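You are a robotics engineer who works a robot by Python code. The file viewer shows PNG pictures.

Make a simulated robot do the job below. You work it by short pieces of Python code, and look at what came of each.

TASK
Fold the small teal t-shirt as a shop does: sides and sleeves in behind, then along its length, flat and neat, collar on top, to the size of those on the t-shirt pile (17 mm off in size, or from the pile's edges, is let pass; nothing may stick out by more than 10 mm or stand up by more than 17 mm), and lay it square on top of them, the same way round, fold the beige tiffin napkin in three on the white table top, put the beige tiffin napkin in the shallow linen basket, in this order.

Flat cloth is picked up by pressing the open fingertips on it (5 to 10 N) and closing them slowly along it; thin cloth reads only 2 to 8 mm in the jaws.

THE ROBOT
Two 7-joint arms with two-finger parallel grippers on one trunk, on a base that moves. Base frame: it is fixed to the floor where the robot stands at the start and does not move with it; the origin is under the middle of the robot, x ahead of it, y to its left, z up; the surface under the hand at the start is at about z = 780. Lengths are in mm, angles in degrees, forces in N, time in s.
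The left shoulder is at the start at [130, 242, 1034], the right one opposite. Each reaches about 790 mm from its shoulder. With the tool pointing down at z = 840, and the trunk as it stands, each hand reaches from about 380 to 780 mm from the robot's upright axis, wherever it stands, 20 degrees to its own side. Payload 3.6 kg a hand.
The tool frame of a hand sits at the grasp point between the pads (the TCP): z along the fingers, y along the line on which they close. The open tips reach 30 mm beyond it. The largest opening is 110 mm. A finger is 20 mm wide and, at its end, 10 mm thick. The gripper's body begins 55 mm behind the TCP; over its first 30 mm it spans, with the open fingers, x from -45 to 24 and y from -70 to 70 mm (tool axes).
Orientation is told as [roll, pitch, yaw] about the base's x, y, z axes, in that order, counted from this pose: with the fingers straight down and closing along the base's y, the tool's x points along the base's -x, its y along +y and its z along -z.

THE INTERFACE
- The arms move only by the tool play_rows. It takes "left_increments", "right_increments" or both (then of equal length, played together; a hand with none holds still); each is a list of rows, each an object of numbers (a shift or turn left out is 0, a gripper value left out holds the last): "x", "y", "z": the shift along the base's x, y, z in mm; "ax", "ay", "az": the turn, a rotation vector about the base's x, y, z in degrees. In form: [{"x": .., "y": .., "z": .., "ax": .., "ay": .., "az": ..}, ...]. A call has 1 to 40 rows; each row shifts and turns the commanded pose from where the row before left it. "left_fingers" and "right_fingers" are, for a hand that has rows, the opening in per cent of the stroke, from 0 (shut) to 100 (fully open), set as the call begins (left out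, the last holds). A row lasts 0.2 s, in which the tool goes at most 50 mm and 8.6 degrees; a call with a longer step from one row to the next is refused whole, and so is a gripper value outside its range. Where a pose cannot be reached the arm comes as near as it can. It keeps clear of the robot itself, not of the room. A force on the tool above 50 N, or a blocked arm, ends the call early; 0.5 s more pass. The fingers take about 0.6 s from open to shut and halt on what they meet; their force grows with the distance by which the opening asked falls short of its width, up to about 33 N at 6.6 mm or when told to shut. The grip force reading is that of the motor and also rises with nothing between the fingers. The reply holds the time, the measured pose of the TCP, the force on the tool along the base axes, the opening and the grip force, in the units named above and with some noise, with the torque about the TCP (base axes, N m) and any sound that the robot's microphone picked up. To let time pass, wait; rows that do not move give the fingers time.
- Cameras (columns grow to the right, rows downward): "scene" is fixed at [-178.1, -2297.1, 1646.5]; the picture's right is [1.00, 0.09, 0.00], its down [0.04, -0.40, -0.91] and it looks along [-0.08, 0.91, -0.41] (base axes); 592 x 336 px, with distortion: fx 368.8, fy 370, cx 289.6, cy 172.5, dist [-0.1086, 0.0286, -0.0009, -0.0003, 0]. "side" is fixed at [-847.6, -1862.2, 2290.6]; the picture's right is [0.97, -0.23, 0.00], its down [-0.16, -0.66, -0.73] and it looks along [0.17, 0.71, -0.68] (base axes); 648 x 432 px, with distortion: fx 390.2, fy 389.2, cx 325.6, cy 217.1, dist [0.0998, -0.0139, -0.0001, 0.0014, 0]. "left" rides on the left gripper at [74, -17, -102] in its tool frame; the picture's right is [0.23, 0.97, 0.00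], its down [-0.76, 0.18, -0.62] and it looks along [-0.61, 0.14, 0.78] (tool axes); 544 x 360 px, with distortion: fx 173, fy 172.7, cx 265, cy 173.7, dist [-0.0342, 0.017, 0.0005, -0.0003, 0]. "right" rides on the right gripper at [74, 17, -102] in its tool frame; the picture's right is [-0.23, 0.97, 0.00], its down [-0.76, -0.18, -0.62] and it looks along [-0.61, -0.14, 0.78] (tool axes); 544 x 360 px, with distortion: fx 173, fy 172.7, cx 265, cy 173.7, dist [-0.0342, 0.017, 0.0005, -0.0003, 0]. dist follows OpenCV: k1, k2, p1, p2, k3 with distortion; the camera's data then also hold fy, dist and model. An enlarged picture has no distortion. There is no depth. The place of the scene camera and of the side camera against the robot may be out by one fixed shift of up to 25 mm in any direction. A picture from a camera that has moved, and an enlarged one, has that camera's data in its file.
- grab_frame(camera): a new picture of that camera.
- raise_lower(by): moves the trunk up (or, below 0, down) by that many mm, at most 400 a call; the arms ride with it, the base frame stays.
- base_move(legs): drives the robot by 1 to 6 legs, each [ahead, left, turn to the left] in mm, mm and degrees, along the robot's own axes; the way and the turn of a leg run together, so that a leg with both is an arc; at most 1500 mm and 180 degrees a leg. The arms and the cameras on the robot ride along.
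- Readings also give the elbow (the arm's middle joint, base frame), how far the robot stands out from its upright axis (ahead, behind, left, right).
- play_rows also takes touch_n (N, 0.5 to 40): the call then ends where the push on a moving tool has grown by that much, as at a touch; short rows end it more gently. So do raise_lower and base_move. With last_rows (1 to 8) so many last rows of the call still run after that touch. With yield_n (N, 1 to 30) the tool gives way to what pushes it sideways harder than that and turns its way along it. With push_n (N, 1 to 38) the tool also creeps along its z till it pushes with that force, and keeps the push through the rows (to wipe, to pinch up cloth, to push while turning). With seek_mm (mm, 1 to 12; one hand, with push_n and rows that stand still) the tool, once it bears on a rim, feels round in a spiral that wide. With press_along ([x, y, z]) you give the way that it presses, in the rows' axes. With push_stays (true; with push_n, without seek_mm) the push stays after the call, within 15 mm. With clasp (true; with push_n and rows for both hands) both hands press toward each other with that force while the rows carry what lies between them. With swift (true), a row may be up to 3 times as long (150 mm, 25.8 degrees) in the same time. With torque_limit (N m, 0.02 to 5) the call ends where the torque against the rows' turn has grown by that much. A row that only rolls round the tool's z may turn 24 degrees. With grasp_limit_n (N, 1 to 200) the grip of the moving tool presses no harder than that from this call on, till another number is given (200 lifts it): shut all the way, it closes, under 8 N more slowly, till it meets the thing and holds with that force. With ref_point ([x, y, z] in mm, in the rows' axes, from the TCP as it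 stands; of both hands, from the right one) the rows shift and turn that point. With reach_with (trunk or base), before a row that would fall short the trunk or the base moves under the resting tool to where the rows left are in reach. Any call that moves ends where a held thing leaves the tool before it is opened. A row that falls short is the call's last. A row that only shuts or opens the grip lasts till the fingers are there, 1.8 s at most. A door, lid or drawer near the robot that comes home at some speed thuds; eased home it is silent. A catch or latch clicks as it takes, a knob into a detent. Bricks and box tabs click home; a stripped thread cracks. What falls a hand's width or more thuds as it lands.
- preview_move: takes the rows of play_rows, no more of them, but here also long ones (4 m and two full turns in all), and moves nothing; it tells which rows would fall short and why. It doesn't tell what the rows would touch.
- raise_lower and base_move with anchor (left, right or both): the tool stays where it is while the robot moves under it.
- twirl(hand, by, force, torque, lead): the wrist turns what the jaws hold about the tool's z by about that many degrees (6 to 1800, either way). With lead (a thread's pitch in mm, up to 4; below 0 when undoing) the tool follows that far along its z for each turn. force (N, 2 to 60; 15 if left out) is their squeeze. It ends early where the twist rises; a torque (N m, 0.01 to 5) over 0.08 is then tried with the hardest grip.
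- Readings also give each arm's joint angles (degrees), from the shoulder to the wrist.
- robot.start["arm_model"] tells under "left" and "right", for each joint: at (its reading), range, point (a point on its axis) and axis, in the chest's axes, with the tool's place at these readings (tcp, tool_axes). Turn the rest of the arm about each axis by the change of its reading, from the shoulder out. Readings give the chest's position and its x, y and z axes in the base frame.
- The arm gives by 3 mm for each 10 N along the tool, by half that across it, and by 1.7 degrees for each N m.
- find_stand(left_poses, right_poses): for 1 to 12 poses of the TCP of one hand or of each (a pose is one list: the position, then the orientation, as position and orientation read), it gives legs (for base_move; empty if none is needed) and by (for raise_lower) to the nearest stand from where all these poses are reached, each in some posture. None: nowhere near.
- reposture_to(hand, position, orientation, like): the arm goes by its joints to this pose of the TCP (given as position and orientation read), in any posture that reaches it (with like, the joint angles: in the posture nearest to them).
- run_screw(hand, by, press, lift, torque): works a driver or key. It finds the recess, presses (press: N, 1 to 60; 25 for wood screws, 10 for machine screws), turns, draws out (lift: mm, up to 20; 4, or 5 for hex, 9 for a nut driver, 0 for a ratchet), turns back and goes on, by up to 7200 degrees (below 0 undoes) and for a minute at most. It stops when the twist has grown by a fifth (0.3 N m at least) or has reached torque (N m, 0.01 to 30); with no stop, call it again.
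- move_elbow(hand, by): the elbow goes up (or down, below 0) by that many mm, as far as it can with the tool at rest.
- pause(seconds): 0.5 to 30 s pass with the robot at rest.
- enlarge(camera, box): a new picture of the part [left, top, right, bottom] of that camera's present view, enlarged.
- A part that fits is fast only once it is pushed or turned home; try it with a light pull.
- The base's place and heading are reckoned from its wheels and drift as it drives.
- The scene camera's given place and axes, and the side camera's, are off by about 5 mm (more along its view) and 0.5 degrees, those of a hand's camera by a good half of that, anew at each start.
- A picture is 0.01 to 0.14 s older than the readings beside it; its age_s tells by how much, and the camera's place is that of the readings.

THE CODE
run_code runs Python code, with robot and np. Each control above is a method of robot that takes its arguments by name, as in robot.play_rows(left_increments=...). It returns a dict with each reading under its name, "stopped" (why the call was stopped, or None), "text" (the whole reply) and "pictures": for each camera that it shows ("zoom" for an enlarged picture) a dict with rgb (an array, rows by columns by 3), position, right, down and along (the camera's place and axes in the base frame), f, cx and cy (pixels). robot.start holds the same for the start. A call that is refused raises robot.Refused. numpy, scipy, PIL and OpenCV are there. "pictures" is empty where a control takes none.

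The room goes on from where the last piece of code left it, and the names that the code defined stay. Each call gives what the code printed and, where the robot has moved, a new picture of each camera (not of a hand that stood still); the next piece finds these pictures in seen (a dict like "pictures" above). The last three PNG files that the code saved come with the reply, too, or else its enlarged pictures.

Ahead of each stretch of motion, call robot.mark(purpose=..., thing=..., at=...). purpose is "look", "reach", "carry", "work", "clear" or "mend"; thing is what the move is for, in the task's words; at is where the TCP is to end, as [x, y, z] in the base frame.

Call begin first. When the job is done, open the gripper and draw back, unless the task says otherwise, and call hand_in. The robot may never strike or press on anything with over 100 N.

Request:
begin()

```text
The code runs in /workdir/runs/start0.
t: 0.0
left_position: [394.9, 109.6, 1040.8]
left_orientation: [0.0, 0.1, -0.3]
left_ft_force: [0.0, 0.0, 0.0]
left_ft_torque: [0.0, 0.0, 0.0]
left_opening: 110.1
left_grip_force: 0.1
left_joint angles: [150.1, 34.1, -96.1, 119.0, 163.9, -108.6, 117.3]
left_elbow: [336.0, 393.0, 1215.8]
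right_position: [441.4, -175.3, 1110.8]
right_orientation: [0.0, -0.3, 0.0]
right_ft_force: [0.0, 0.0, 0.0]
right_ft_torque: [0.0, 0.0, 0.0]
right_opening: 110.1
right_grip_force: 0.0
right_joint angles: [150.8, 40.3, -92.6, 104.4, -100.7, 133.0, -160.4]
right_elbow: [319.1, -420.9, 1207.0]
trunk travel left (down, up): [-153.0, 610.0]
robot x, y, heading: [-0.2, 1.0, 0.1]
stands out: [500.0, 280.0, 460.0, 490.0]
chest position: [111.7, -0.2, 1039.8]
chest axes: [[0.9511, 0.0, -0.309], [0.0, 1.0, 0.0], [0.309, 0.0, 0.9511]]
at 0 s; pictures: scene, right, left, side
```

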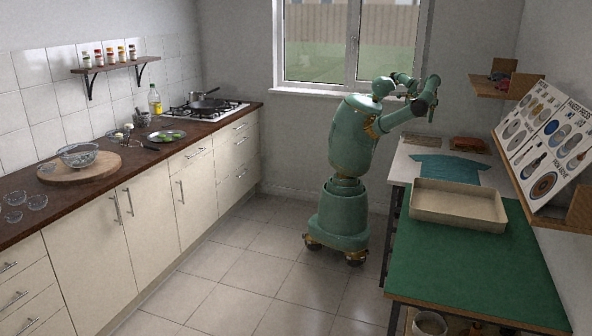

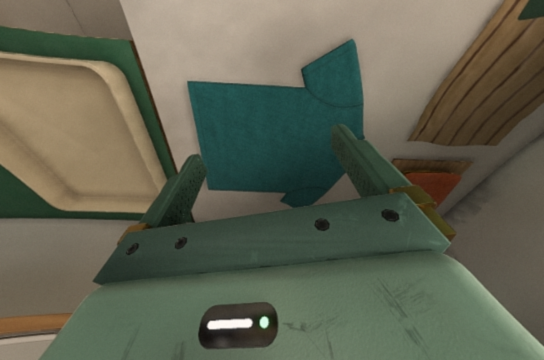

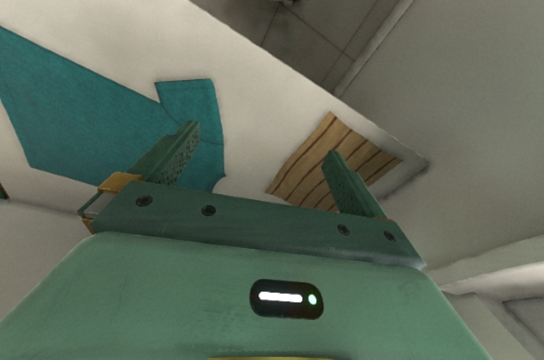

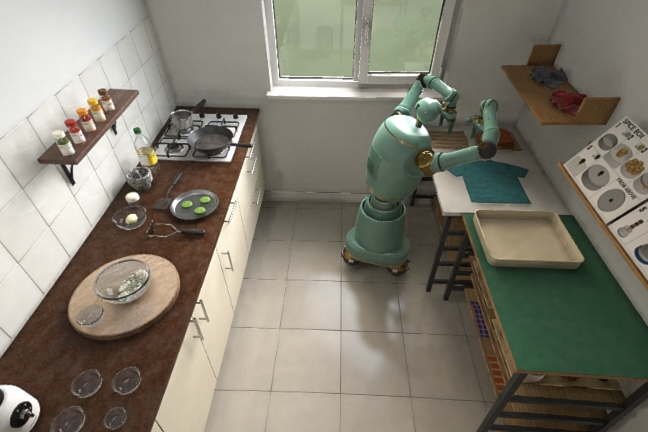

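```python
import numpy as np, cv2
from PIL import Image
print(robot.start.keys())
for k,v in robot.start['pictures'].items():
    print(k,{a:(b if a!='rgb' else b.shape) for a,b in v.items()})
z1=robot.enlarge(camera='scene',box=[380,115,520,235])
z2=robot.enlarge(camera='side',box=[420,110,560,230])
print(z1['text'])
print({a:(b if a!='rgb' else b.shape) for a,b in z1['pictures']['zoom'].items()})
```

```text
dict_keys(['stopped', 'text', 't', 'left_position', 'left_orientation', 'left_ft_force', 'left_ft_torque', 'left_opening', 'left_grip_force', 'left_joint angles', 'left_elbow', 'right_position', 'right_orientation', 'right_ft_force', 'right_ft_torque', 'right_opening', 'right_grip_force', 'right_joint angles', 'right_elbow', 'trunk travel left (down, up)', 'robot x, y, heading', 'stands out', 'chest position', 'chest axes', 'pictures', 'arm_model'])
scene {'position': array([ -178.1, -2297.1,  1646.5]), 'right': array([0.9961, 0.0882, 0.    ]), 'down': array([ 0.0358, -0.4042, -0.914 ]), 'along': array([-0.0806,  0.9104, -0.4057]), 'f': 368.8, 'cx': 289.6, 'cy': 172.5, 'fy': 370.0, 'dist': array([-0.1086,  0.0286, -0.0009, -0.0003,  0.    ]), 'model': 'radial', 'age_s': 0.033, 'rgb': (336, 592, 3)}
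right {'position': array([ 368.1, -158.2, 1213.8]), 'right': array([0.2268, 0.974 , 0.0038]), 'down': array([ 0.7582, -0.179 ,  0.627 ]), 'along': array([ 0.6113, -0.1393, -0.7791]), 'f': 173.0, 'cx': 265.0, 'cy': 173.7, 'fy': 172.7, 'dist': array([-0.0342,  0.017 ,  0.0005, -0.0003,  0.    ]), 'model': 'radial', 'age_s': 0.026, 'rgb': (360, 544, 3)}
left {'position': array([ 321.7,   91.5, 1143.1]), 'right': array([-0.2226,  0.9749,  0.0021]), 'down': array([0.763 , 0.1729, 0.6228]), 'along': array([ 0.6068,  0.1402, -0.7824]), 'f': 173.0, 'cx': 265.0, 'cy': 173.7, 'fy': 172.7, 'dist': array([-0.0342,  0.017 ,  0.0005, -0.0003,  0.    ]), 'model': 'radial', 'age_s': 0.033, 'rgb': (360, 544, 3)}
side {'position': array([ -847.6, -1862.2,  2290.6]), 'right': array([ 0.9726, -0.2324,  0.    ]), 'down': array([-0.1577, -0.6597, -0.7348]), 'along': array([ 0.1708,  0.7146, -0.6783]), 'f': 390.2, 'cx': 325.6, 'cy': 217.1, 'fy': 389.2, 'dist': array([ 0.0998, -0.0139, -0.0001,  0.0014,  0.    ]), 'model': 'radial', 'age_s': 0.052, 'rgb': (432, 648, 3)}
2.68 times; it has an f, cx and cy of its own
{'position': array([ -178.1, -2297.1,  1646.5]), 'right': array([0.9961, 0.0882, 0.    ]), 'down': array([ 0.0358, -0.4042, -0.914 ]), 'along': array([-0.0806,  0.9104, -0.4057]), 'f': 986.7, 'cx': -148.5, 'cy': 159.6, 'age_s': 0.033, 'rgb': (335, 592, 3)}
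at 0 s; pictures: 002_zoom.png, 003_zoom.png
```

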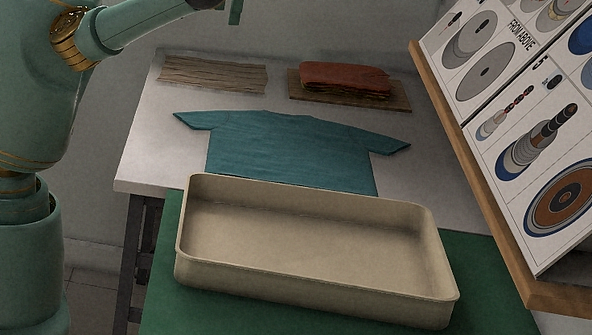

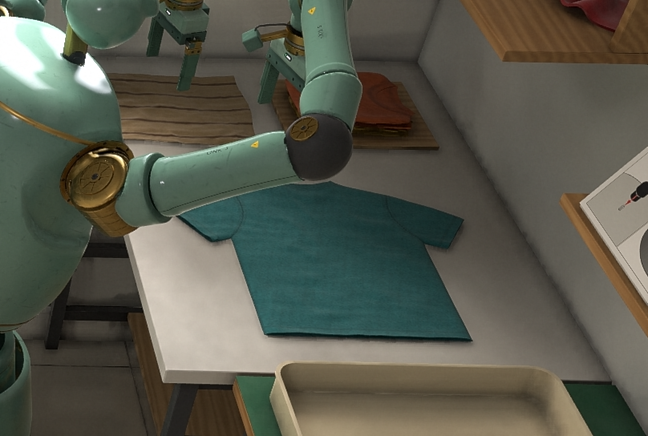

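```python
def proj(c,P):
    P=np.asarray(P,float); d=P-c['position']
    X=d@c['right'];Y=d@c['down'];Z=d@c['along']
    Zs=np.where(Z>1e-3,Z,1e-3)
    x=X/Zs;y=Y/Zs
    k=c.get('dist')
    if k is not None:
        r2=x*x+y*y; rad=1+k[0]*r2+k[1]*r2*r2+k[4]*r2**3
        x,y=x*rad+2*k[2]*x*y+k[3]*(r2+2*x*x), y*rad+k[2]*(r2+2*y*y)+2*k[3]*x*y
    return np.stack([c['f']*x+c['cx'],c.get('fy',c['f'])*y+c['cy']],-1)
def ray(c,u,v):
    K=np.array([[c['f'],0,c['cx']],[0,c.get('fy',c['f']),c['cy']],[0,0,1.]])
    k=c.get('dist'); k=np.zeros(5) if k is None else np.array(k)
    p=cv2.undistortPointsIter(np.array([[[u,v]]],float),K,k,None,None,(cv2.TERM_CRITERIA_COUNT|cv2.TERM_CRITERIA_EPS,50,1e-9))[0,0]
    d=p[0]*c['right']+p[1]*c['down']+c['along']
    return d/np.linalg.norm(d)
def back(c,u,v,z=780):
    d=ray(c,u,v); return c['position']+d*(z-c['position'][2])/d[2]
def tri(obs):
    A=np.zeros((3,3));b=np.zeros(3)
    for c,u,v in obs:
        d=ray(c,u,v);M=np.eye(3)-np.outer(d,d);A+=M;b+=M@c['position']
    P=np.linalg.solve(A,b)
    return P,[np.linalg.norm(np.cross(P-c['position'],ray(c,u,v))) for c,u,v in obs]
def ortho(c,xr=(250,950),yr=(-450,600),z=780,s=1.0,name=None,grid=50,gain=1.0):
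    # picture: up=+x, left=+y
    H=int((xr[1]-xr[0])*s);W=int((yr[1]-yr[0])*s)
    xs=xr[1]-np.arange(H)/s; ys=yr[1]-np.arange(W)/s
    X,Y=np.meshgrid(xs,ys,indexing='ij')
    P=np.stack([X,Y,np.full_like(X,z)],-1)
    uv=proj(c,P).astype(np.float32)
    im=cv2.remap(np.ascontiguousarray(c['rgb']),uv[...,0],uv[...,1],cv2.INTER_CUBIC)
    im=np.clip(im*float(gain),0,255).astype(np.uint8)
    if grid:
        ov=im.copy()
        for x in range(int(np.ceil(xr[0]/grid)*grid),int(xr[1])+1,grid):
            r=int(round((xr[1]-x)*s));cv2.line(ov,(0,r),(W,r),(255,255,0),1)
        for y in range(int(np.ceil(yr[0]/grid)*grid),int(yr[1])+1,grid):
            q=int(round((yr[1]-y)*s));cv2.line(ov,(q,0),(q,H),(255,255,0),1)
        im=cv2.addWeighted(ov,0.25,im,0.75,0)
        for x in range(int(np.ceil(xr[0]/grid)*grid),int(xr[1])+1,grid):
            r=int(round((xr[1]-x)*s));cv2.putText(im,str(x),(2,r-2),0,0.4,(255,255,0),1)
        for y in range(int(np.ceil(yr[0]/grid)*grid),int(yr[1])+1,grid):
            q=int(round((yr[1]-y)*s));cv2.putText(im,str(y),(q+2,12),0,0.4,(255,255,0),1)
    if name: Image.fromarray(im).save(name)
    return im
S=robot.start['pictures']
ortho(S['right'],name='a.png',gain=1.4);ortho(S['left'],name='b.png',gain=1.4)
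ortho(z2['pictures']['zoom'],name='c.png',gain=1.4)
print(robot.start['arm_model'])
```

```text
{'left': {'at': [150.14, 34.11, -96.07, 119.03, 163.92, -108.61, 117.32], 'range': [[-66.0, 170.0], [-23.0, 147.0], [-147.0, 147.0], [2.0, 144.0], [-164.0, 164.0], [-164.0, 164.0], [-172.0, 172.0]], 'point': [[19.3, 173.7, 0.1], [19.3, 241.7, 0.1], [57.8, 294.2, 67.3], [158.5, 392.7, 236.8], [185.5, 303.9, 263.8], [209.6, 109.6, 269.4], [226.6, 109.6, 217.1]], 'axis': [[0.0, -1.0, 0.0], [-0.8676, 0.0, 0.4973], [-0.4118, -0.5607, -0.7183], [0.8332, 0.0876, -0.546], [-0.1229, 0.992, -0.0283], [-0.884, 0.4015, 0.2393], [-0.3083, 0.0, 0.9513]], 'slides': [False, False, False, False, False, False, False], 'tcp': [268.2, 109.6, 88.6], 'tool_axes': [[-0.9513, 0.0055, -0.3083], [0.0052, 1.0, 0.0017], [0.3083, 0.0, -0.9513]]}, 'right': {'at': [150.76, 40.34, -92.62, 104.4, -100.67, 133.04, -160.42], 'range': [[-66.0, 170.0], [-23.0, 147.0], [-147.0, 147.0], [2.0, 144.0], [-164.0, 164.0], [-164.0, 164.0], [-172.0, 172.0]], 'point': [[19.3, -173.7, 0.1], [19.3, -241.7, 0.1], [54.1, -302.3, 62.4], [145.7, -421.5, 223.5], [181.9, -351.4, 279.4], [231.2, -175.5, 349.8], [248.5, -175.4, 297.6]], 'axis': [[0.0, -1.0, 0.0], [0.8729, 0.0, -0.488], [0.3719, -0.6474, 0.6653], [-0.8575, 0.0348, 0.5133], [0.2518, 0.8985, 0.3597], [-0.1183, 0.8162, -0.5655], [0.3146, 0.0007, -0.9492]], 'slides': [False, False, False, False, False, False, False], 'tcp': [291.0, -175.3, 169.4], 'tool_axes': [[-0.9492, 0.0, -0.3146], [-0.0002, 1.0, 0.0007], [0.3146, 0.0007, -0.9492]]}}
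at 0 s; pictures: a.png, b.png, c.png
```

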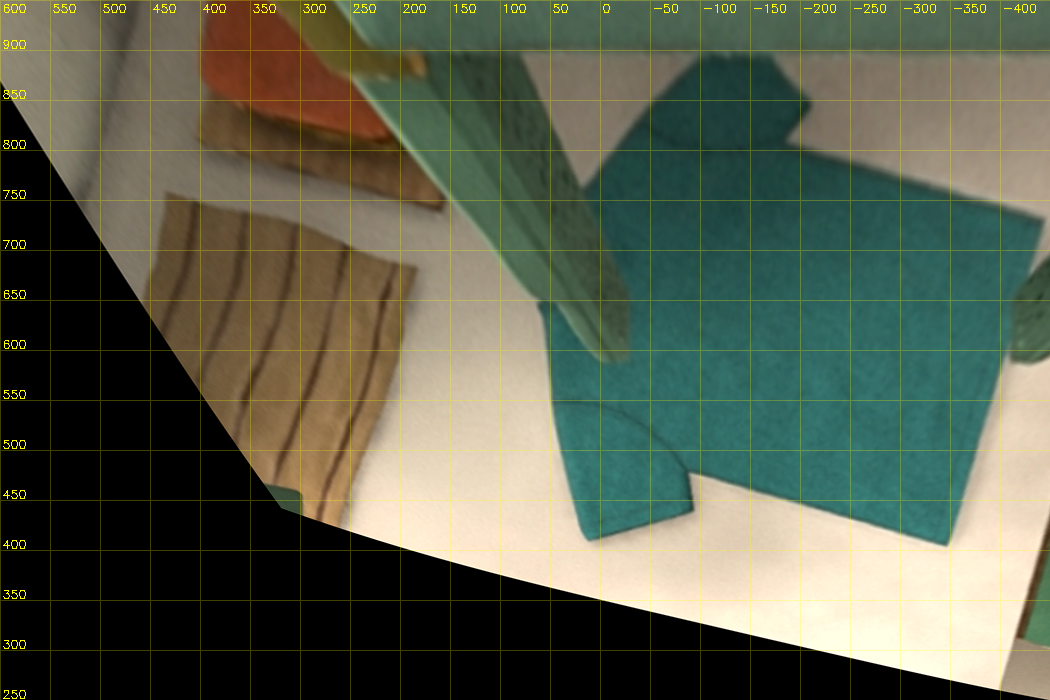

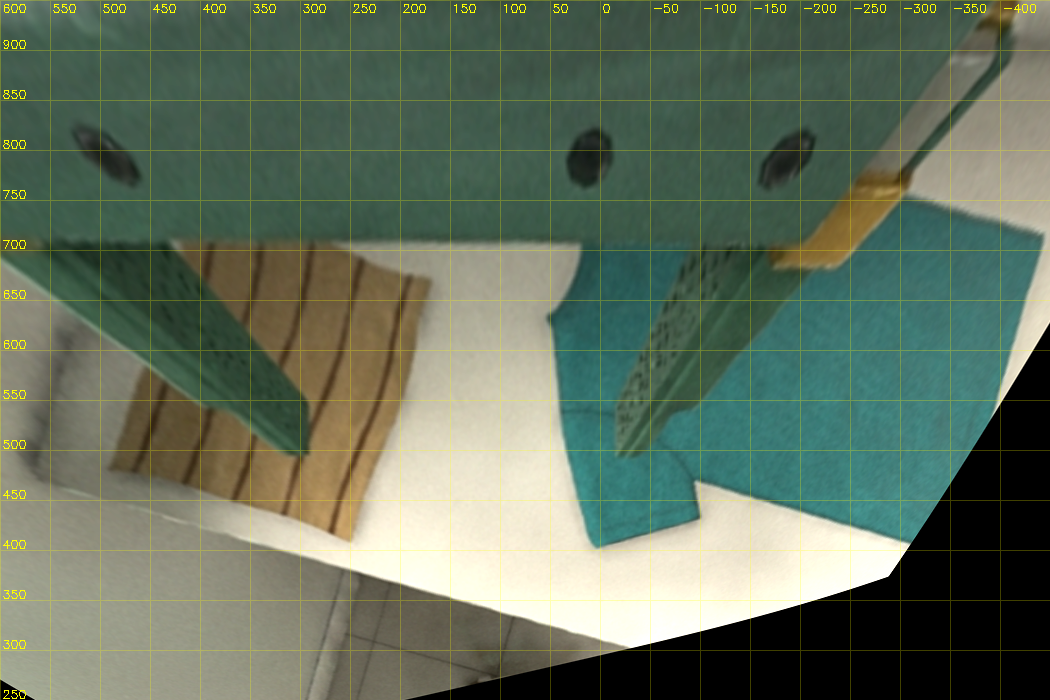

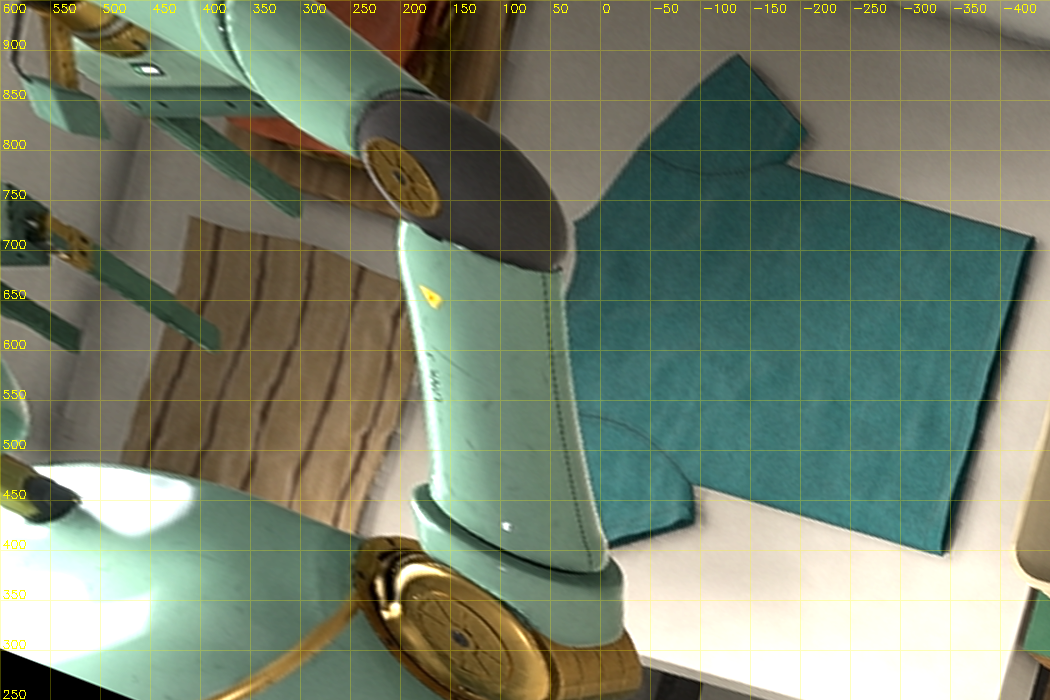

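```python
za=robot.enlarge(camera='scene',box=[435,125,505,165])['pictures']['zoom']
zb=robot.enlarge(camera='side',box=[465,115,535,160])['pictures']['zoom']
zc=robot.enlarge(camera='right',box=[370,130,500,230])['pictures']['zoom']
for n,z in zip('abc',(za,zb,zc)):
    im=np.clip(z['rgb']*1.7,0,255).astype(np.uint8)
    Image.fromarray(im).resize((im.shape[1]*2,im.shape[0]*2),Image.BICUBIC).save(n+'.png')
    print(z['f'],z['rgb'].shape)
```

```text
2874.0 (335, 592, 3)
3797.5 (436, 648, 3)
607.9 (358, 544, 3)
at 0 s; pictures: a.png, b.png, c.png
```

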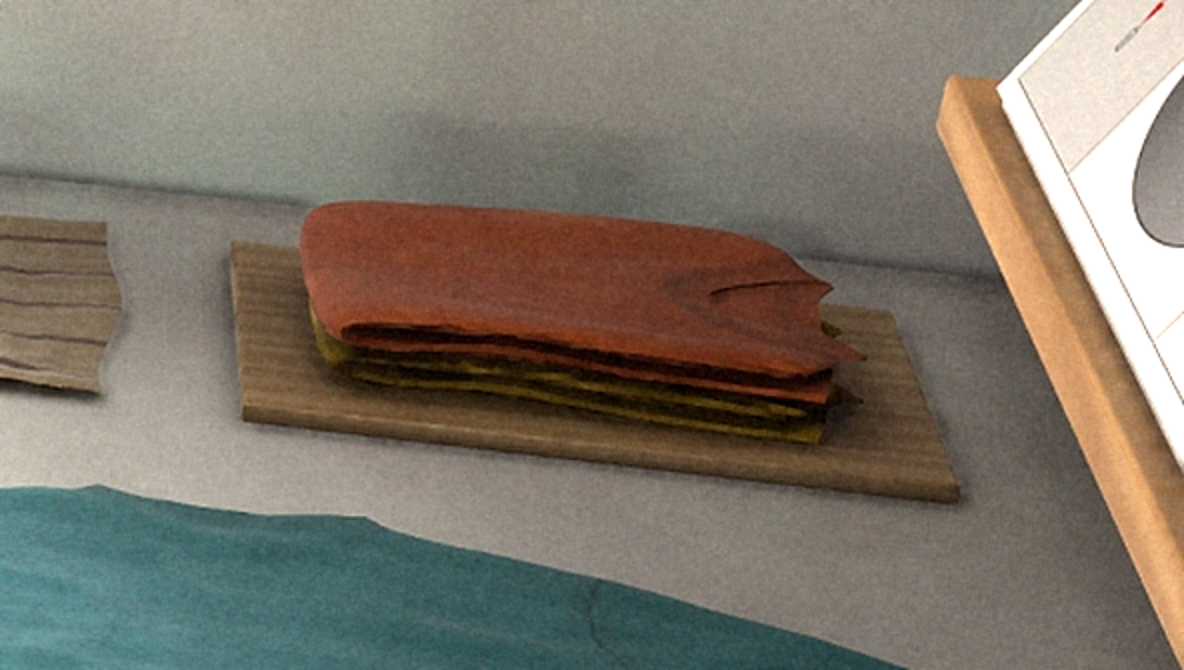

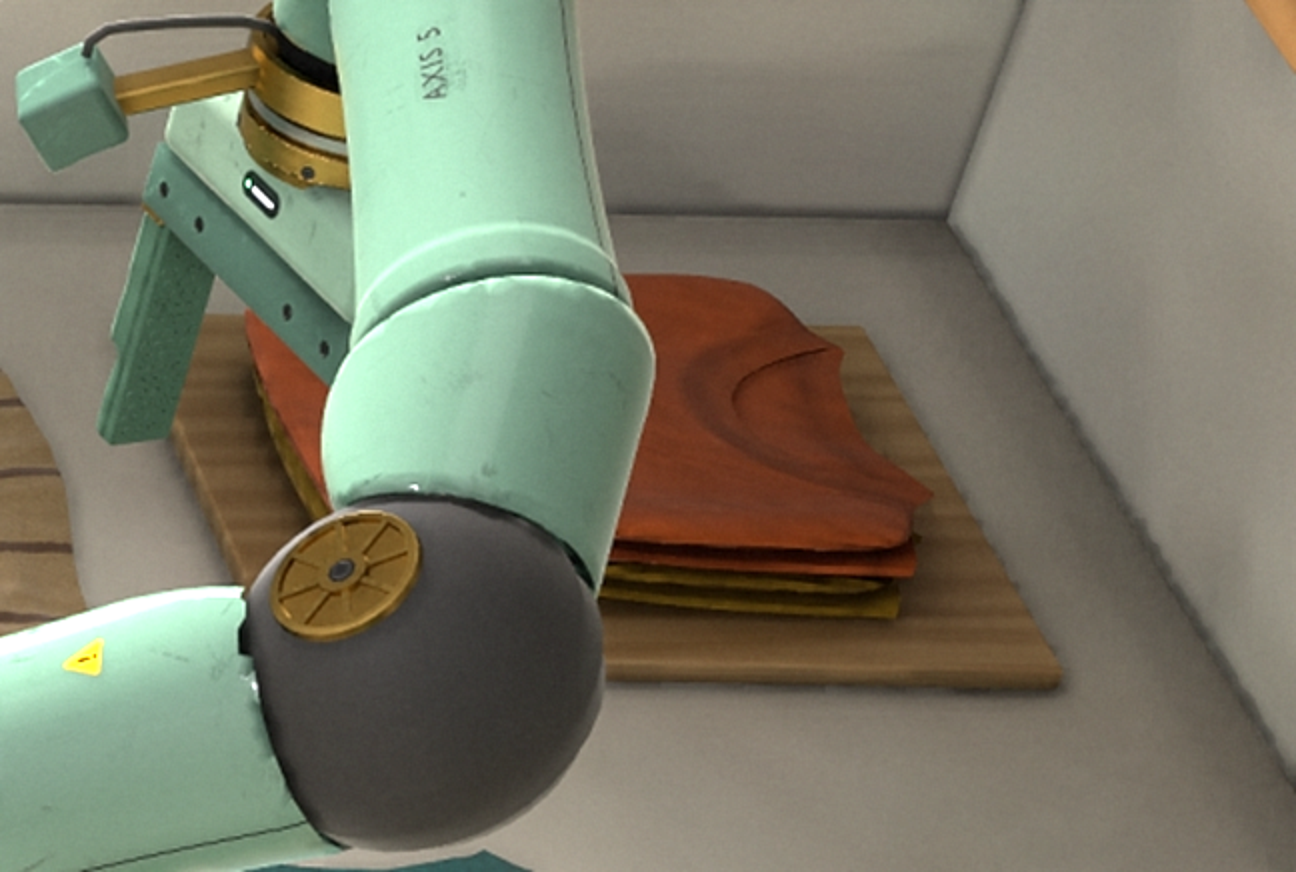

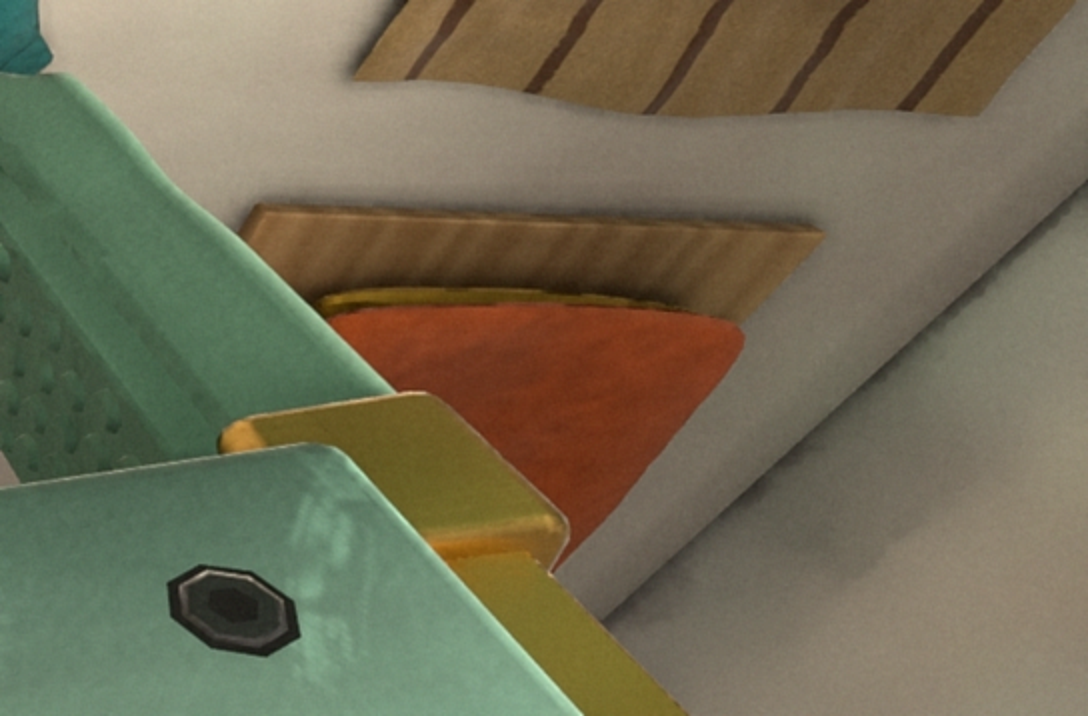

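```python
def zoom(cam,box,name=None,gain=1.5,up=2):
    z=robot.enlarge(camera=cam,box=box)['pictures']['zoom']
    if name:
        im=np.clip(z['rgb']*float(gain),0,255).astype(np.uint8)
        Image.fromarray(im).resize((int(im.shape[1]*up),int(im.shape[0]*up)),Image.BICUBIC).save(name)
    return z
zd=zoom('scene',[280,150,480,300],'a.png',1.8)
ze=zoom('side',[320,130,520,310],'b.png',1.6)
zf=zoom('left',[130,60,300,220],'c.png',1.5)
```

```text
at 0 s; pictures: a.png, b.png, c.png
```

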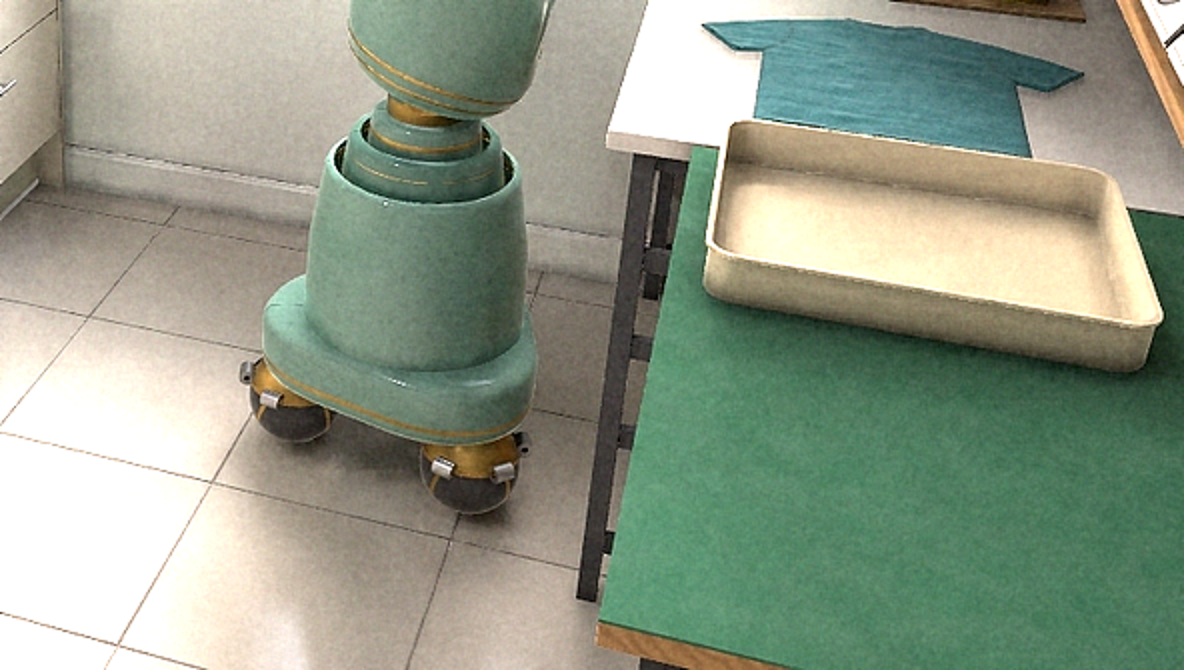

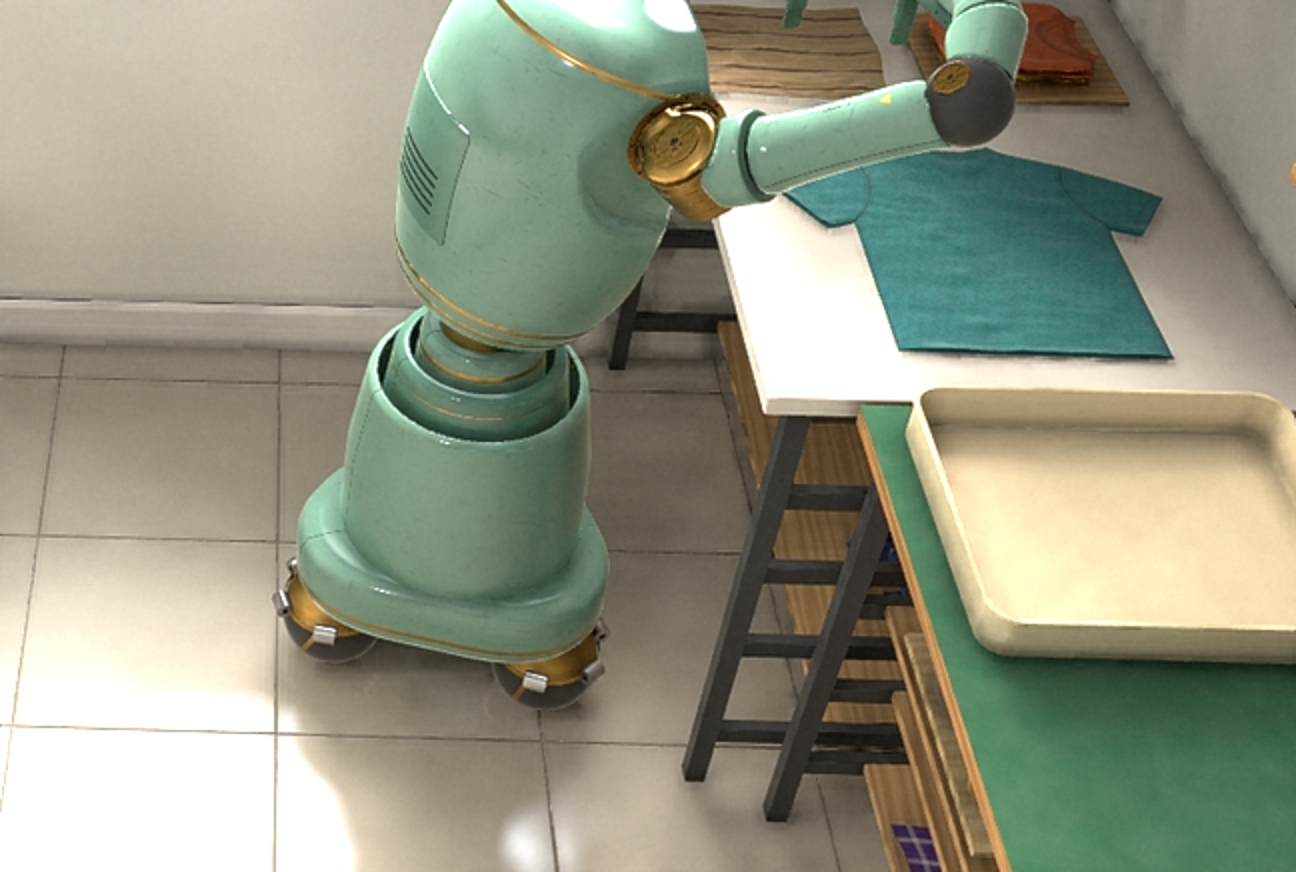

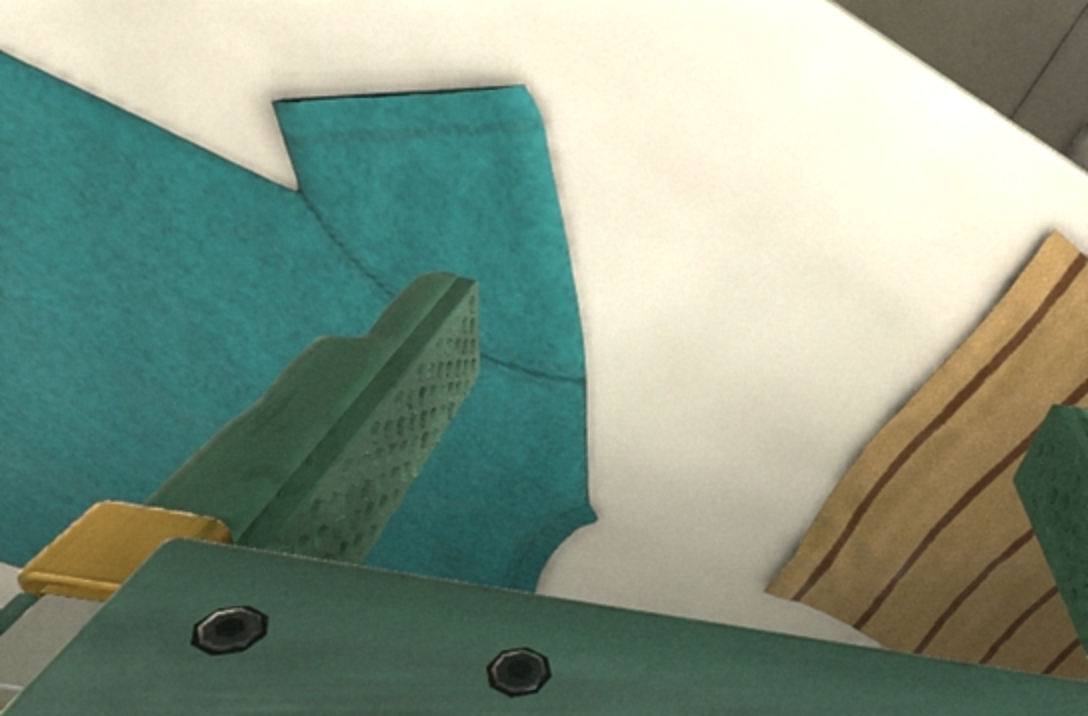

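```python
TH=np.radians(-16.0)
def R2(t): return np.array([[np.cos(t),-np.sin(t),0],[np.sin(t),np.cos(t),0],[0,0,1]])
RT=R2(TH)
def T2B(p): return np.asarray(p,float)@RT.T
def B2T(p): return np.asarray(p,float)@RT
def camT(c):
    d=dict(c)
    for k in('position','right','down','along'): d[k]=B2T(c[k])
    return d
zr=zoom('right',[170,25,380,220])
zs=zoom('side',[430,140,545,220])
zsc=zoom('scene',[400,140,505,200])
ortho(camT(zr),(340,960),(-280,280),s=1.6,name='a.png',gain=1.5)
ortho(camT(zs),(340,960),(-280,280),s=1.6,name='b.png',gain=1.5)
ortho(camT(zsc),(340,960),(-280,280),s=1.6,name='c.png',gain=1.5)
```

```text
at 0 s; pictures: a.png, b.png, c.png
```

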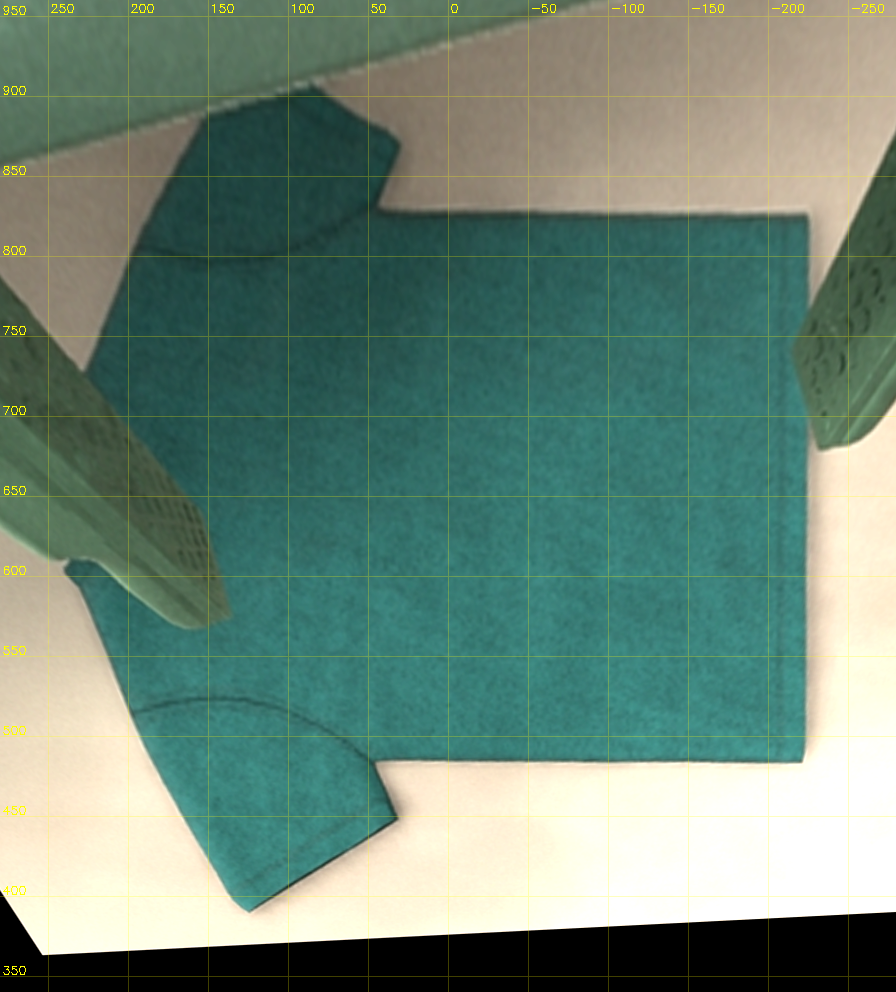

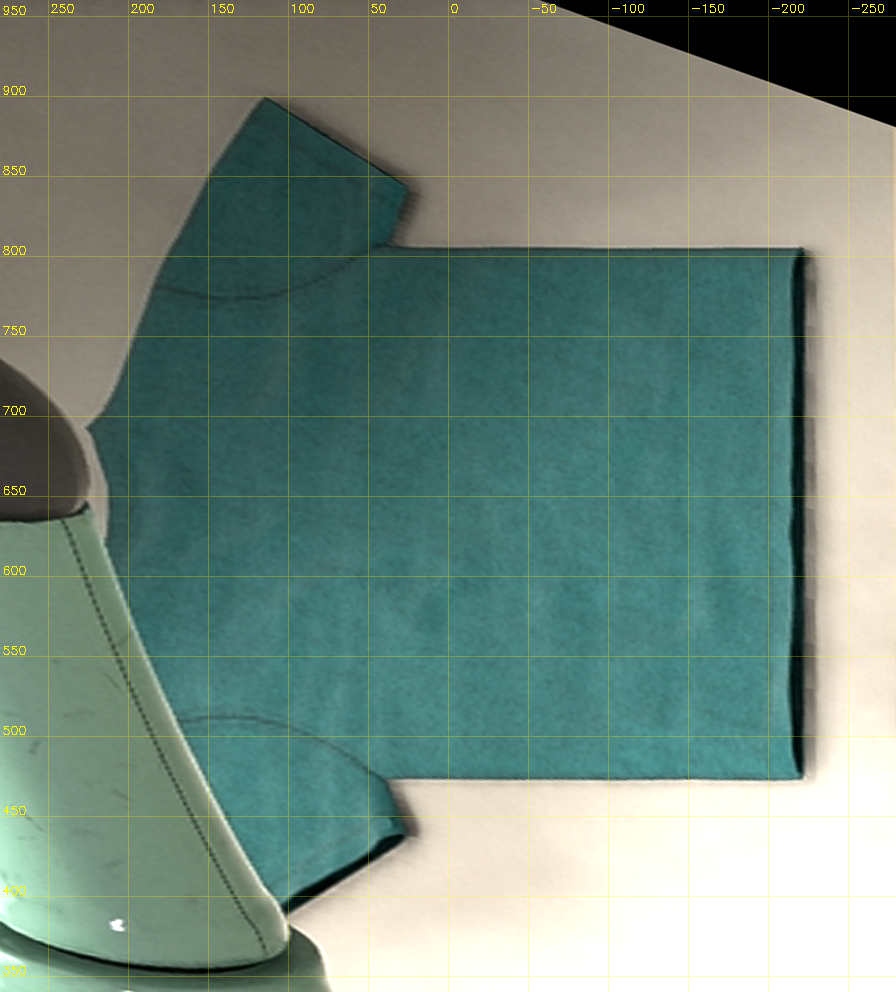

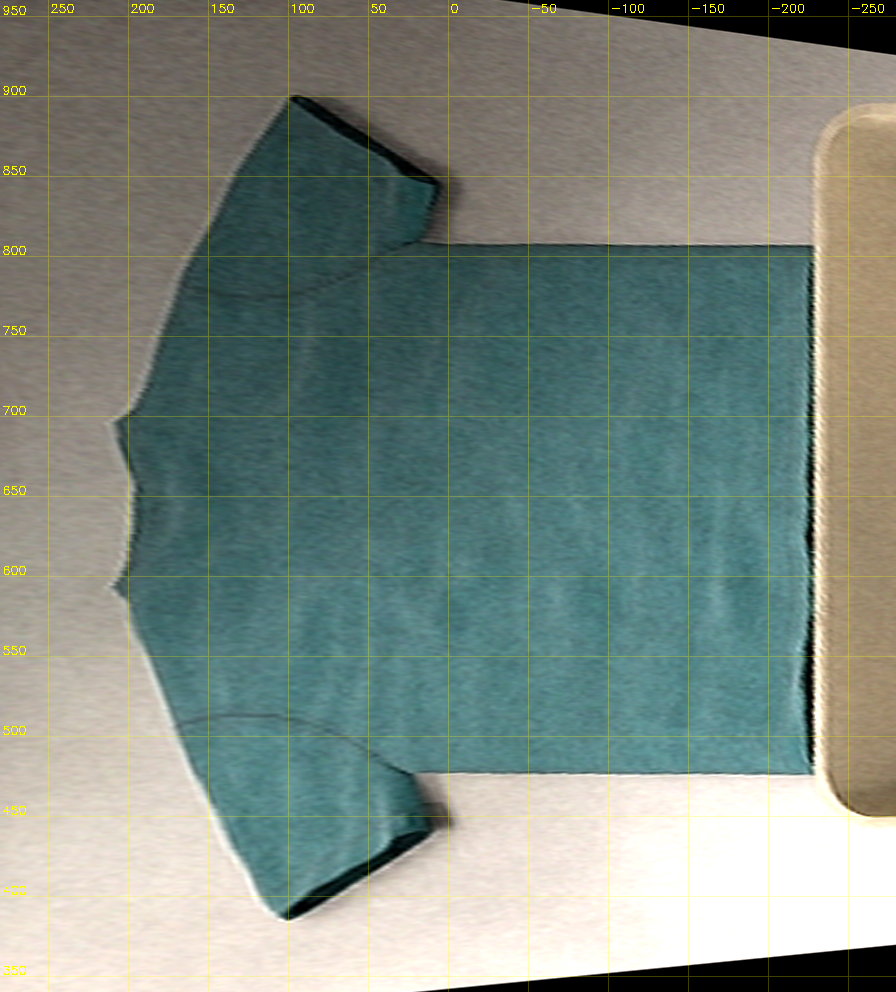

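```python
zr2=zoom('right',[370,0,544,215])
zs2=zoom('side',[425,115,535,165])
zsc2=zoom('scene',[395,125,500,165])
zl=zoom('left',[140,60,440,230])
A=ortho(camT(zr2),(260,1060),(280,720),s=1.3,gain=1.7)
B=ortho(camT(zs2),(260,1060),(280,720),s=1.3,gain=1.7)
C=ortho(camT(zsc2),(260,1060),(280,720),s=1.3,gain=1.7)
Image.fromarray(np.hstack([B,C])).save('a.png')
Image.fromarray(A).save('b.png')
ortho(camT(zl),(260,700),(0,720),s=1.6,gain=1.4,name='c.png')
print(B.shape)
```

```text
(1040, 572, 3)
at 0 s; pictures: a.png, b.png, c.png
```

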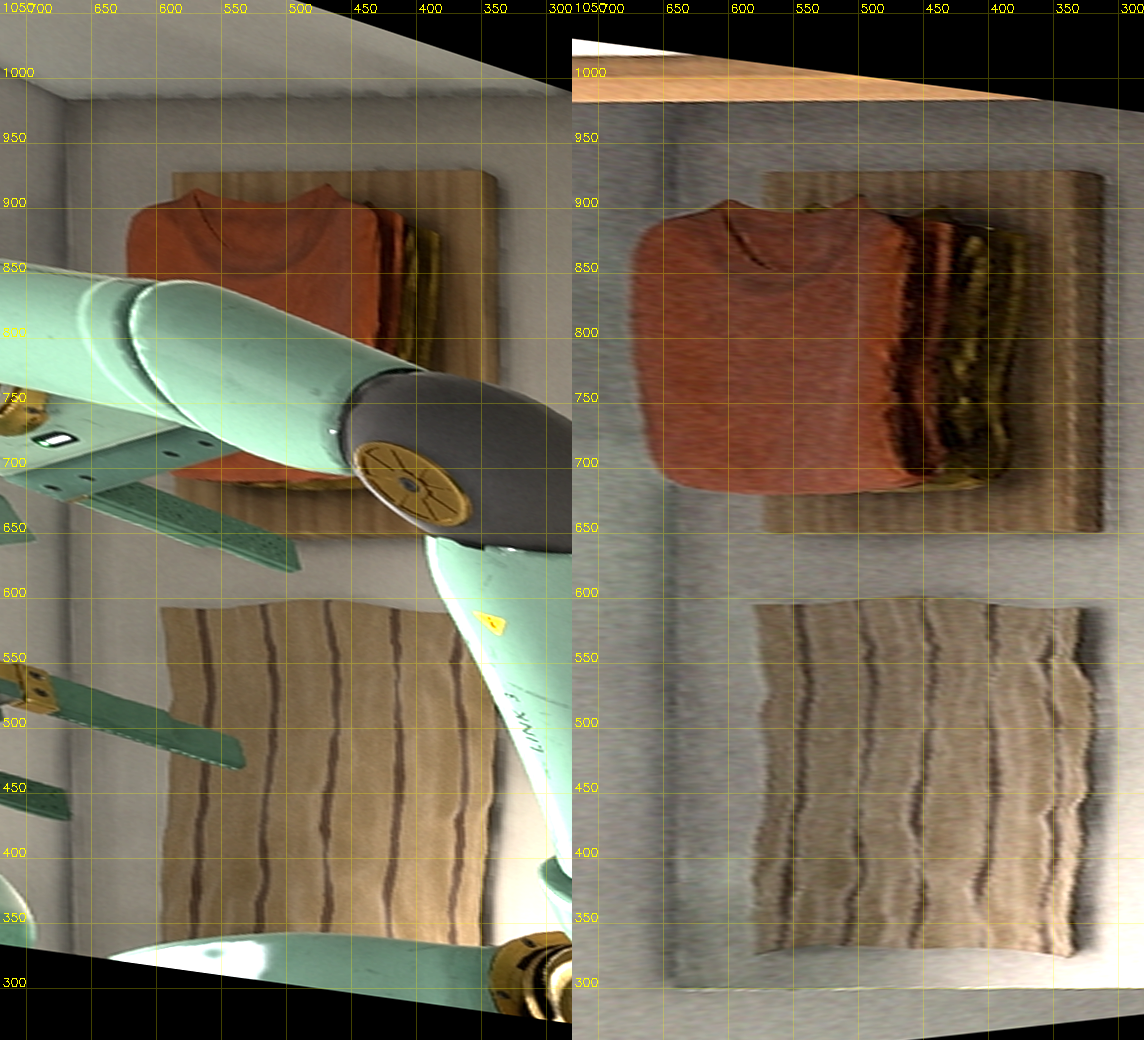

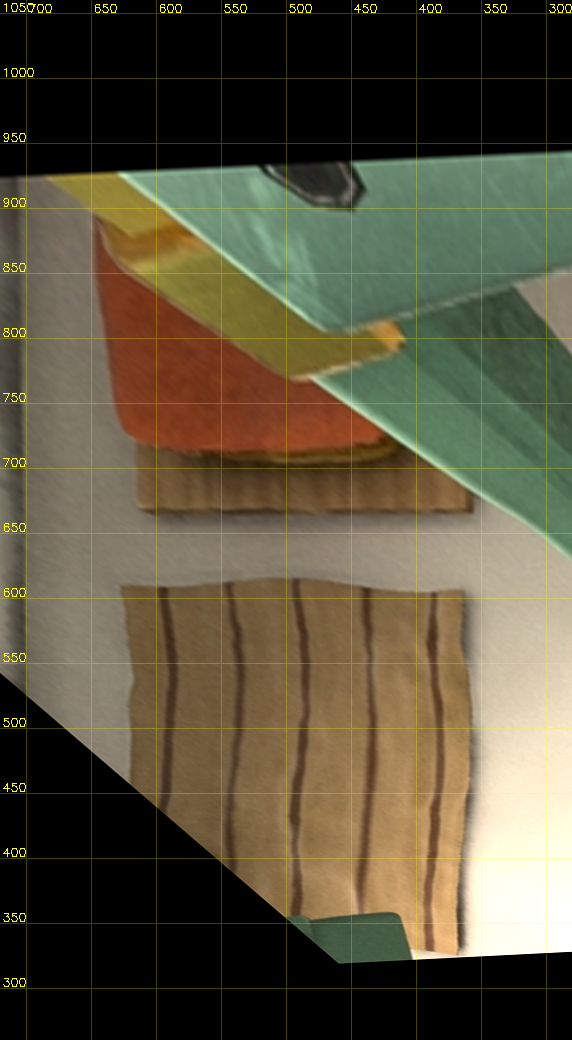

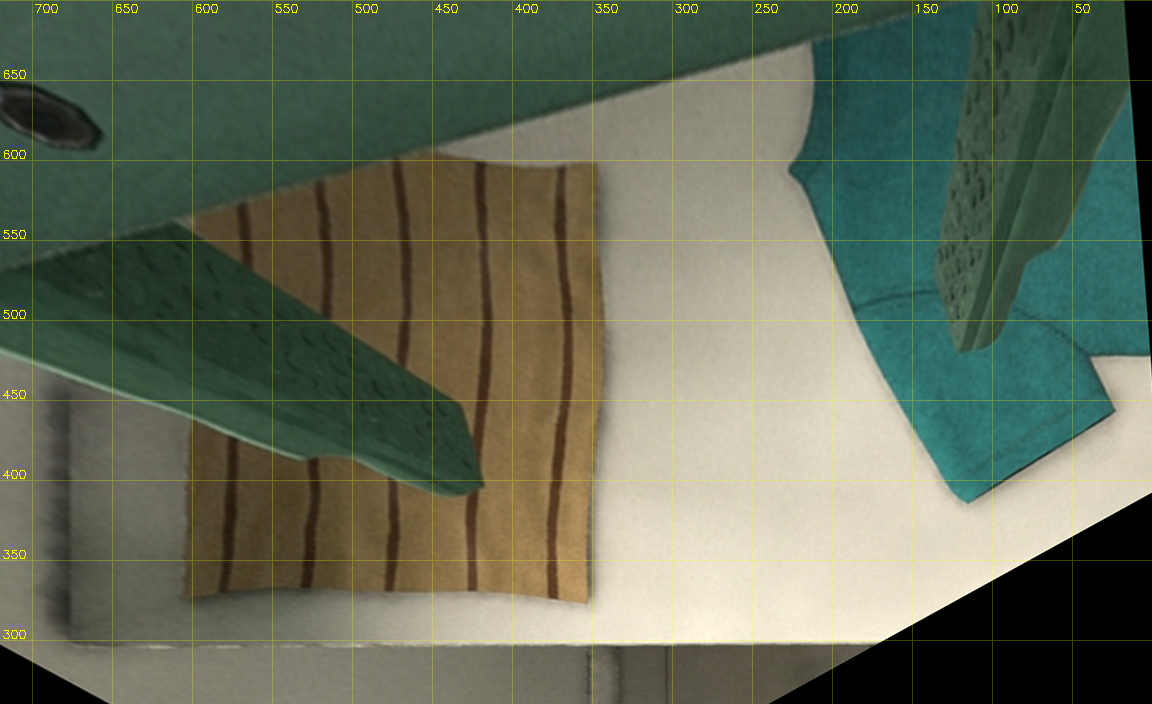

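```python
from scipy.optimize import least_squares
from scipy.spatial.transform import Rotation as Rot
def o1(c,r): return np.array([960-r/1.6,280-c/1.6,780])
def o2(c,r): return np.array([1060-r/1.3,720-c/1.3,780])
def o3(c,r): return np.array([700-r/1.6,720-c/1.6,780])
OB={
'hemN':{'right':o1(803,762),'side':o1(802,778)},
'hemF':{'right':o1(808,215),'side':o1(803,249)},
'pitN':{'right':o1(373,761),'side':o1(385,778),'scene':o1(413,773),'left':o3(1090,357)},
'lowN':{'right':o1(398,818),'side':o1(404,836),'scene':o1(432,830),'left':o3(1115,411)},
'tipN':{'right':o1(249,912),'scene':o1(287,919),'left':o3(968,503)},
'pitF':{'right':o1(377,209),'side':o1(385,245),'scene':o1(420,243)},
'lowF':{'right':o1(400,146),'side':o1(408,186),'scene':o1(438,184)},
'tipF':{'side':o1(264,97),'scene':o1(293,96)},
'neckN':{'right':o1(64,570),'scene':o1(115,587),'left':o3(789,170)},
'neckF':{'side':o1(87,428),'scene':o1(115,423)},
'shN':{'right':o1(133,713),'scene':o1(178,724),'left':o3(855,312)},
'shF':{'right':o1(137,246),'side':o1(156,286),'scene':o1(184,286)},
'nNR':{'right':o2(459,954),'scene':o2(1073-572,956),'left':o3(588,602)},
'nFR':{'right':o2(464,591),'scene':o2(1083-572,608),'left':o3(598,163)},
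'nFL':{'right':o2(121,585),'side':o2(162,607),'scene':o2(754-572,605)},
'nNL':{'scene':o2(757-572,955),'left':o3(183,597)},
'bNR':{'right':o2(470,508),'scene':o2(1072-572,531)},
'bNL':{'right':o2(139,507),'scene':o2(765-572,531)},
'bFR':{'side':o2(482,170),'scene':o2(1072-572,170)},
'bFL':{'side':o2(173,173),'scene':o2(764-572,172)},
}
cams=['right','left','side','scene']; CT={k:camT(S[k]) for k in cams}
names=list(OB)
def res(x):
    r=[];cp=x[:24].reshape(4,6);sh=x[24:27];zt=x[27];zb=x[28];P=x[29:].reshape(-1,3)
    for i,k in enumerate(cams):
        fx=k in('side','scene')
        r+=list(cp[i,:3]/(5 if fx else 3.5))+list(cp[i,3:]/(0.4 if fx else 0.3))
    r+=list(sh/12)+[(zt-780)/4]
    for j,n in enumerate(names):
        r.append((P[j,2]-zb)/0.5 if n[0]=='b' else (P[j,2]-zt-(3 if n[1] in 'NF' else 5))/1.5)
        for k,q in OB[n].items():
            i=cams.index(k);c=CT[k];d=q-c['position'];d/=np.linalg.norm(d)
            d=Rot.from_rotvec(np.radians(cp[i,3:])).apply(d)
            o=c['position']+cp[i,:3]+(sh if i>=2 else 0)
            r+=list(np.cross(P[j]-o,d)/1.0)
    return np.array(r)
x0=np.r_[np.zeros(27),780,790,np.concatenate([np.mean(list(OB[n].values()),0) for n in names])]
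sol=least_squares(res,x0);x=sol.x
np.set_printoptions(precision=1,suppress=True,linewidth=150)
print(sol.cost,np.round(x[:24].reshape(4,6),2).tolist(),x[24:29])
PT={n:x[29:].reshape(-1,3)[j] for j,n in enumerate(names)}
for n in names: print(n,PT[n])
FIX={k:(x[:24].reshape(4,6)[i,:3]+(x[24:27] if i>=2 else 0),x[:24].reshape(4,6)[i,3:]) for i,k in enumerate(cams)}
def fixT(c,k):
    d=camT(c);dp,dr=FIX[k];R=Rot.from_rotvec(np.radians(dr))
    d['position']=d['position']+dp
    for a in('right','down','along'): d[a]=R.apply(d[a])
    return d
ca,cb=fixT(za,'scene'),fixT(zb,'side')
for n,(p,q) in {'neckR':((866,358),(934,494)),'neckL':((833,287),(842,350)),'hemOrange':((828,401),(915,575)),'hemOlive':((822,442),(898,617)),'shoulderR':((826,372),(905,545)),'V':((710,294),(735,400))}.items():
    print(n,tri([(ca,p[0]/2,p[1]/2),(cb,q[0]/2,q[1]/2)]))
```

```text
18.873416673693516 [[-0.98, -0.72, -4.53, -0.39, 0.34, -0.07], [1.22, 0.98, 2.48, -0.12, -0.16, 0.19], [0.97, -2.53, -0.6, -0.01, -0.01, -0.11], [-1.46, 2.0, 2.68, -0.05, -0.16, -0.09]] [ -2.8  -3.1  12.  781.4 790.8]
hemN [ 478.3 -221.9  785.9]
hemF [ 809.8 -224.1  786.4]
pitN [478.8  40.4 785.3]
lowN [443.2  25.6 786.6]
tipN [386.9 116.1 786.2]
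pitF [812.9  37.6 785.8]
lowF [849.9  23.3 786.4]
tipF [905.4 113.3 786.7]
neckN [595.2 227.9 785.1]
neckF [699.1 225.7 786.1]
shN [508.1 186.6 785.1]
shF [786.6 180.8 787.3]
nNR [325.3 351.7 785.2]
nFR [596.  346.  785.7]
nFL [599.  597.3 786. ]
nNL [327. 603. 784.]
bNR [653.9 336.5 791. ]
bNL [654.2 576.9 790.8]
bFR [932.8 341.7 790.8]
bFL [931.3 579.5 790.8]
neckR (array([899.7, 411.3, 820.1]), [np.float64(0.0035922566808417487), np.float64(0.003592256681314012)])
neckL (array([897. , 513.4, 818.8]), [np.float64(0.09491467002755535), np.float64(0.09491467002780411)])
hemOrange (array([882.2, 367.7, 813. ]), [np.float64(0.0594492915995427), np.float64(0.05944929159980653)])
hemOlive (array([884.1, 372.1, 792.8]), [np.float64(0.4189111245881293), np.float64(0.41891112458785845)])
shoulderR (array([879. , 374.5, 822.3]), [np.float64(1.5409953088313624), np.float64(1.5409953088312722)])
V (array([842.8, 467. , 823.9]), [np.float64(0.14789433915350347), np.float64(0.1478943391535579)])
at 0 s; pictures: none, as the robot has not moved
```

```python
A=ortho(fixT(za,'scene'),(630,950),(320,600),z=819,s=2,gain=1.7,grid=20)
B=ortho(fixT(zb,'side'),(630,950),(320,600),z=819,s=2,gain=1.7,grid=20)
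C=ortho(fixT(zc,'right'),(630,950),(320,600),z=819,s=2,gain=1.7,grid=20)
Image.fromarray(np.hstack([A,B,C])).save('a.png')
```

```text
at 0 s; pictures: a.png
```

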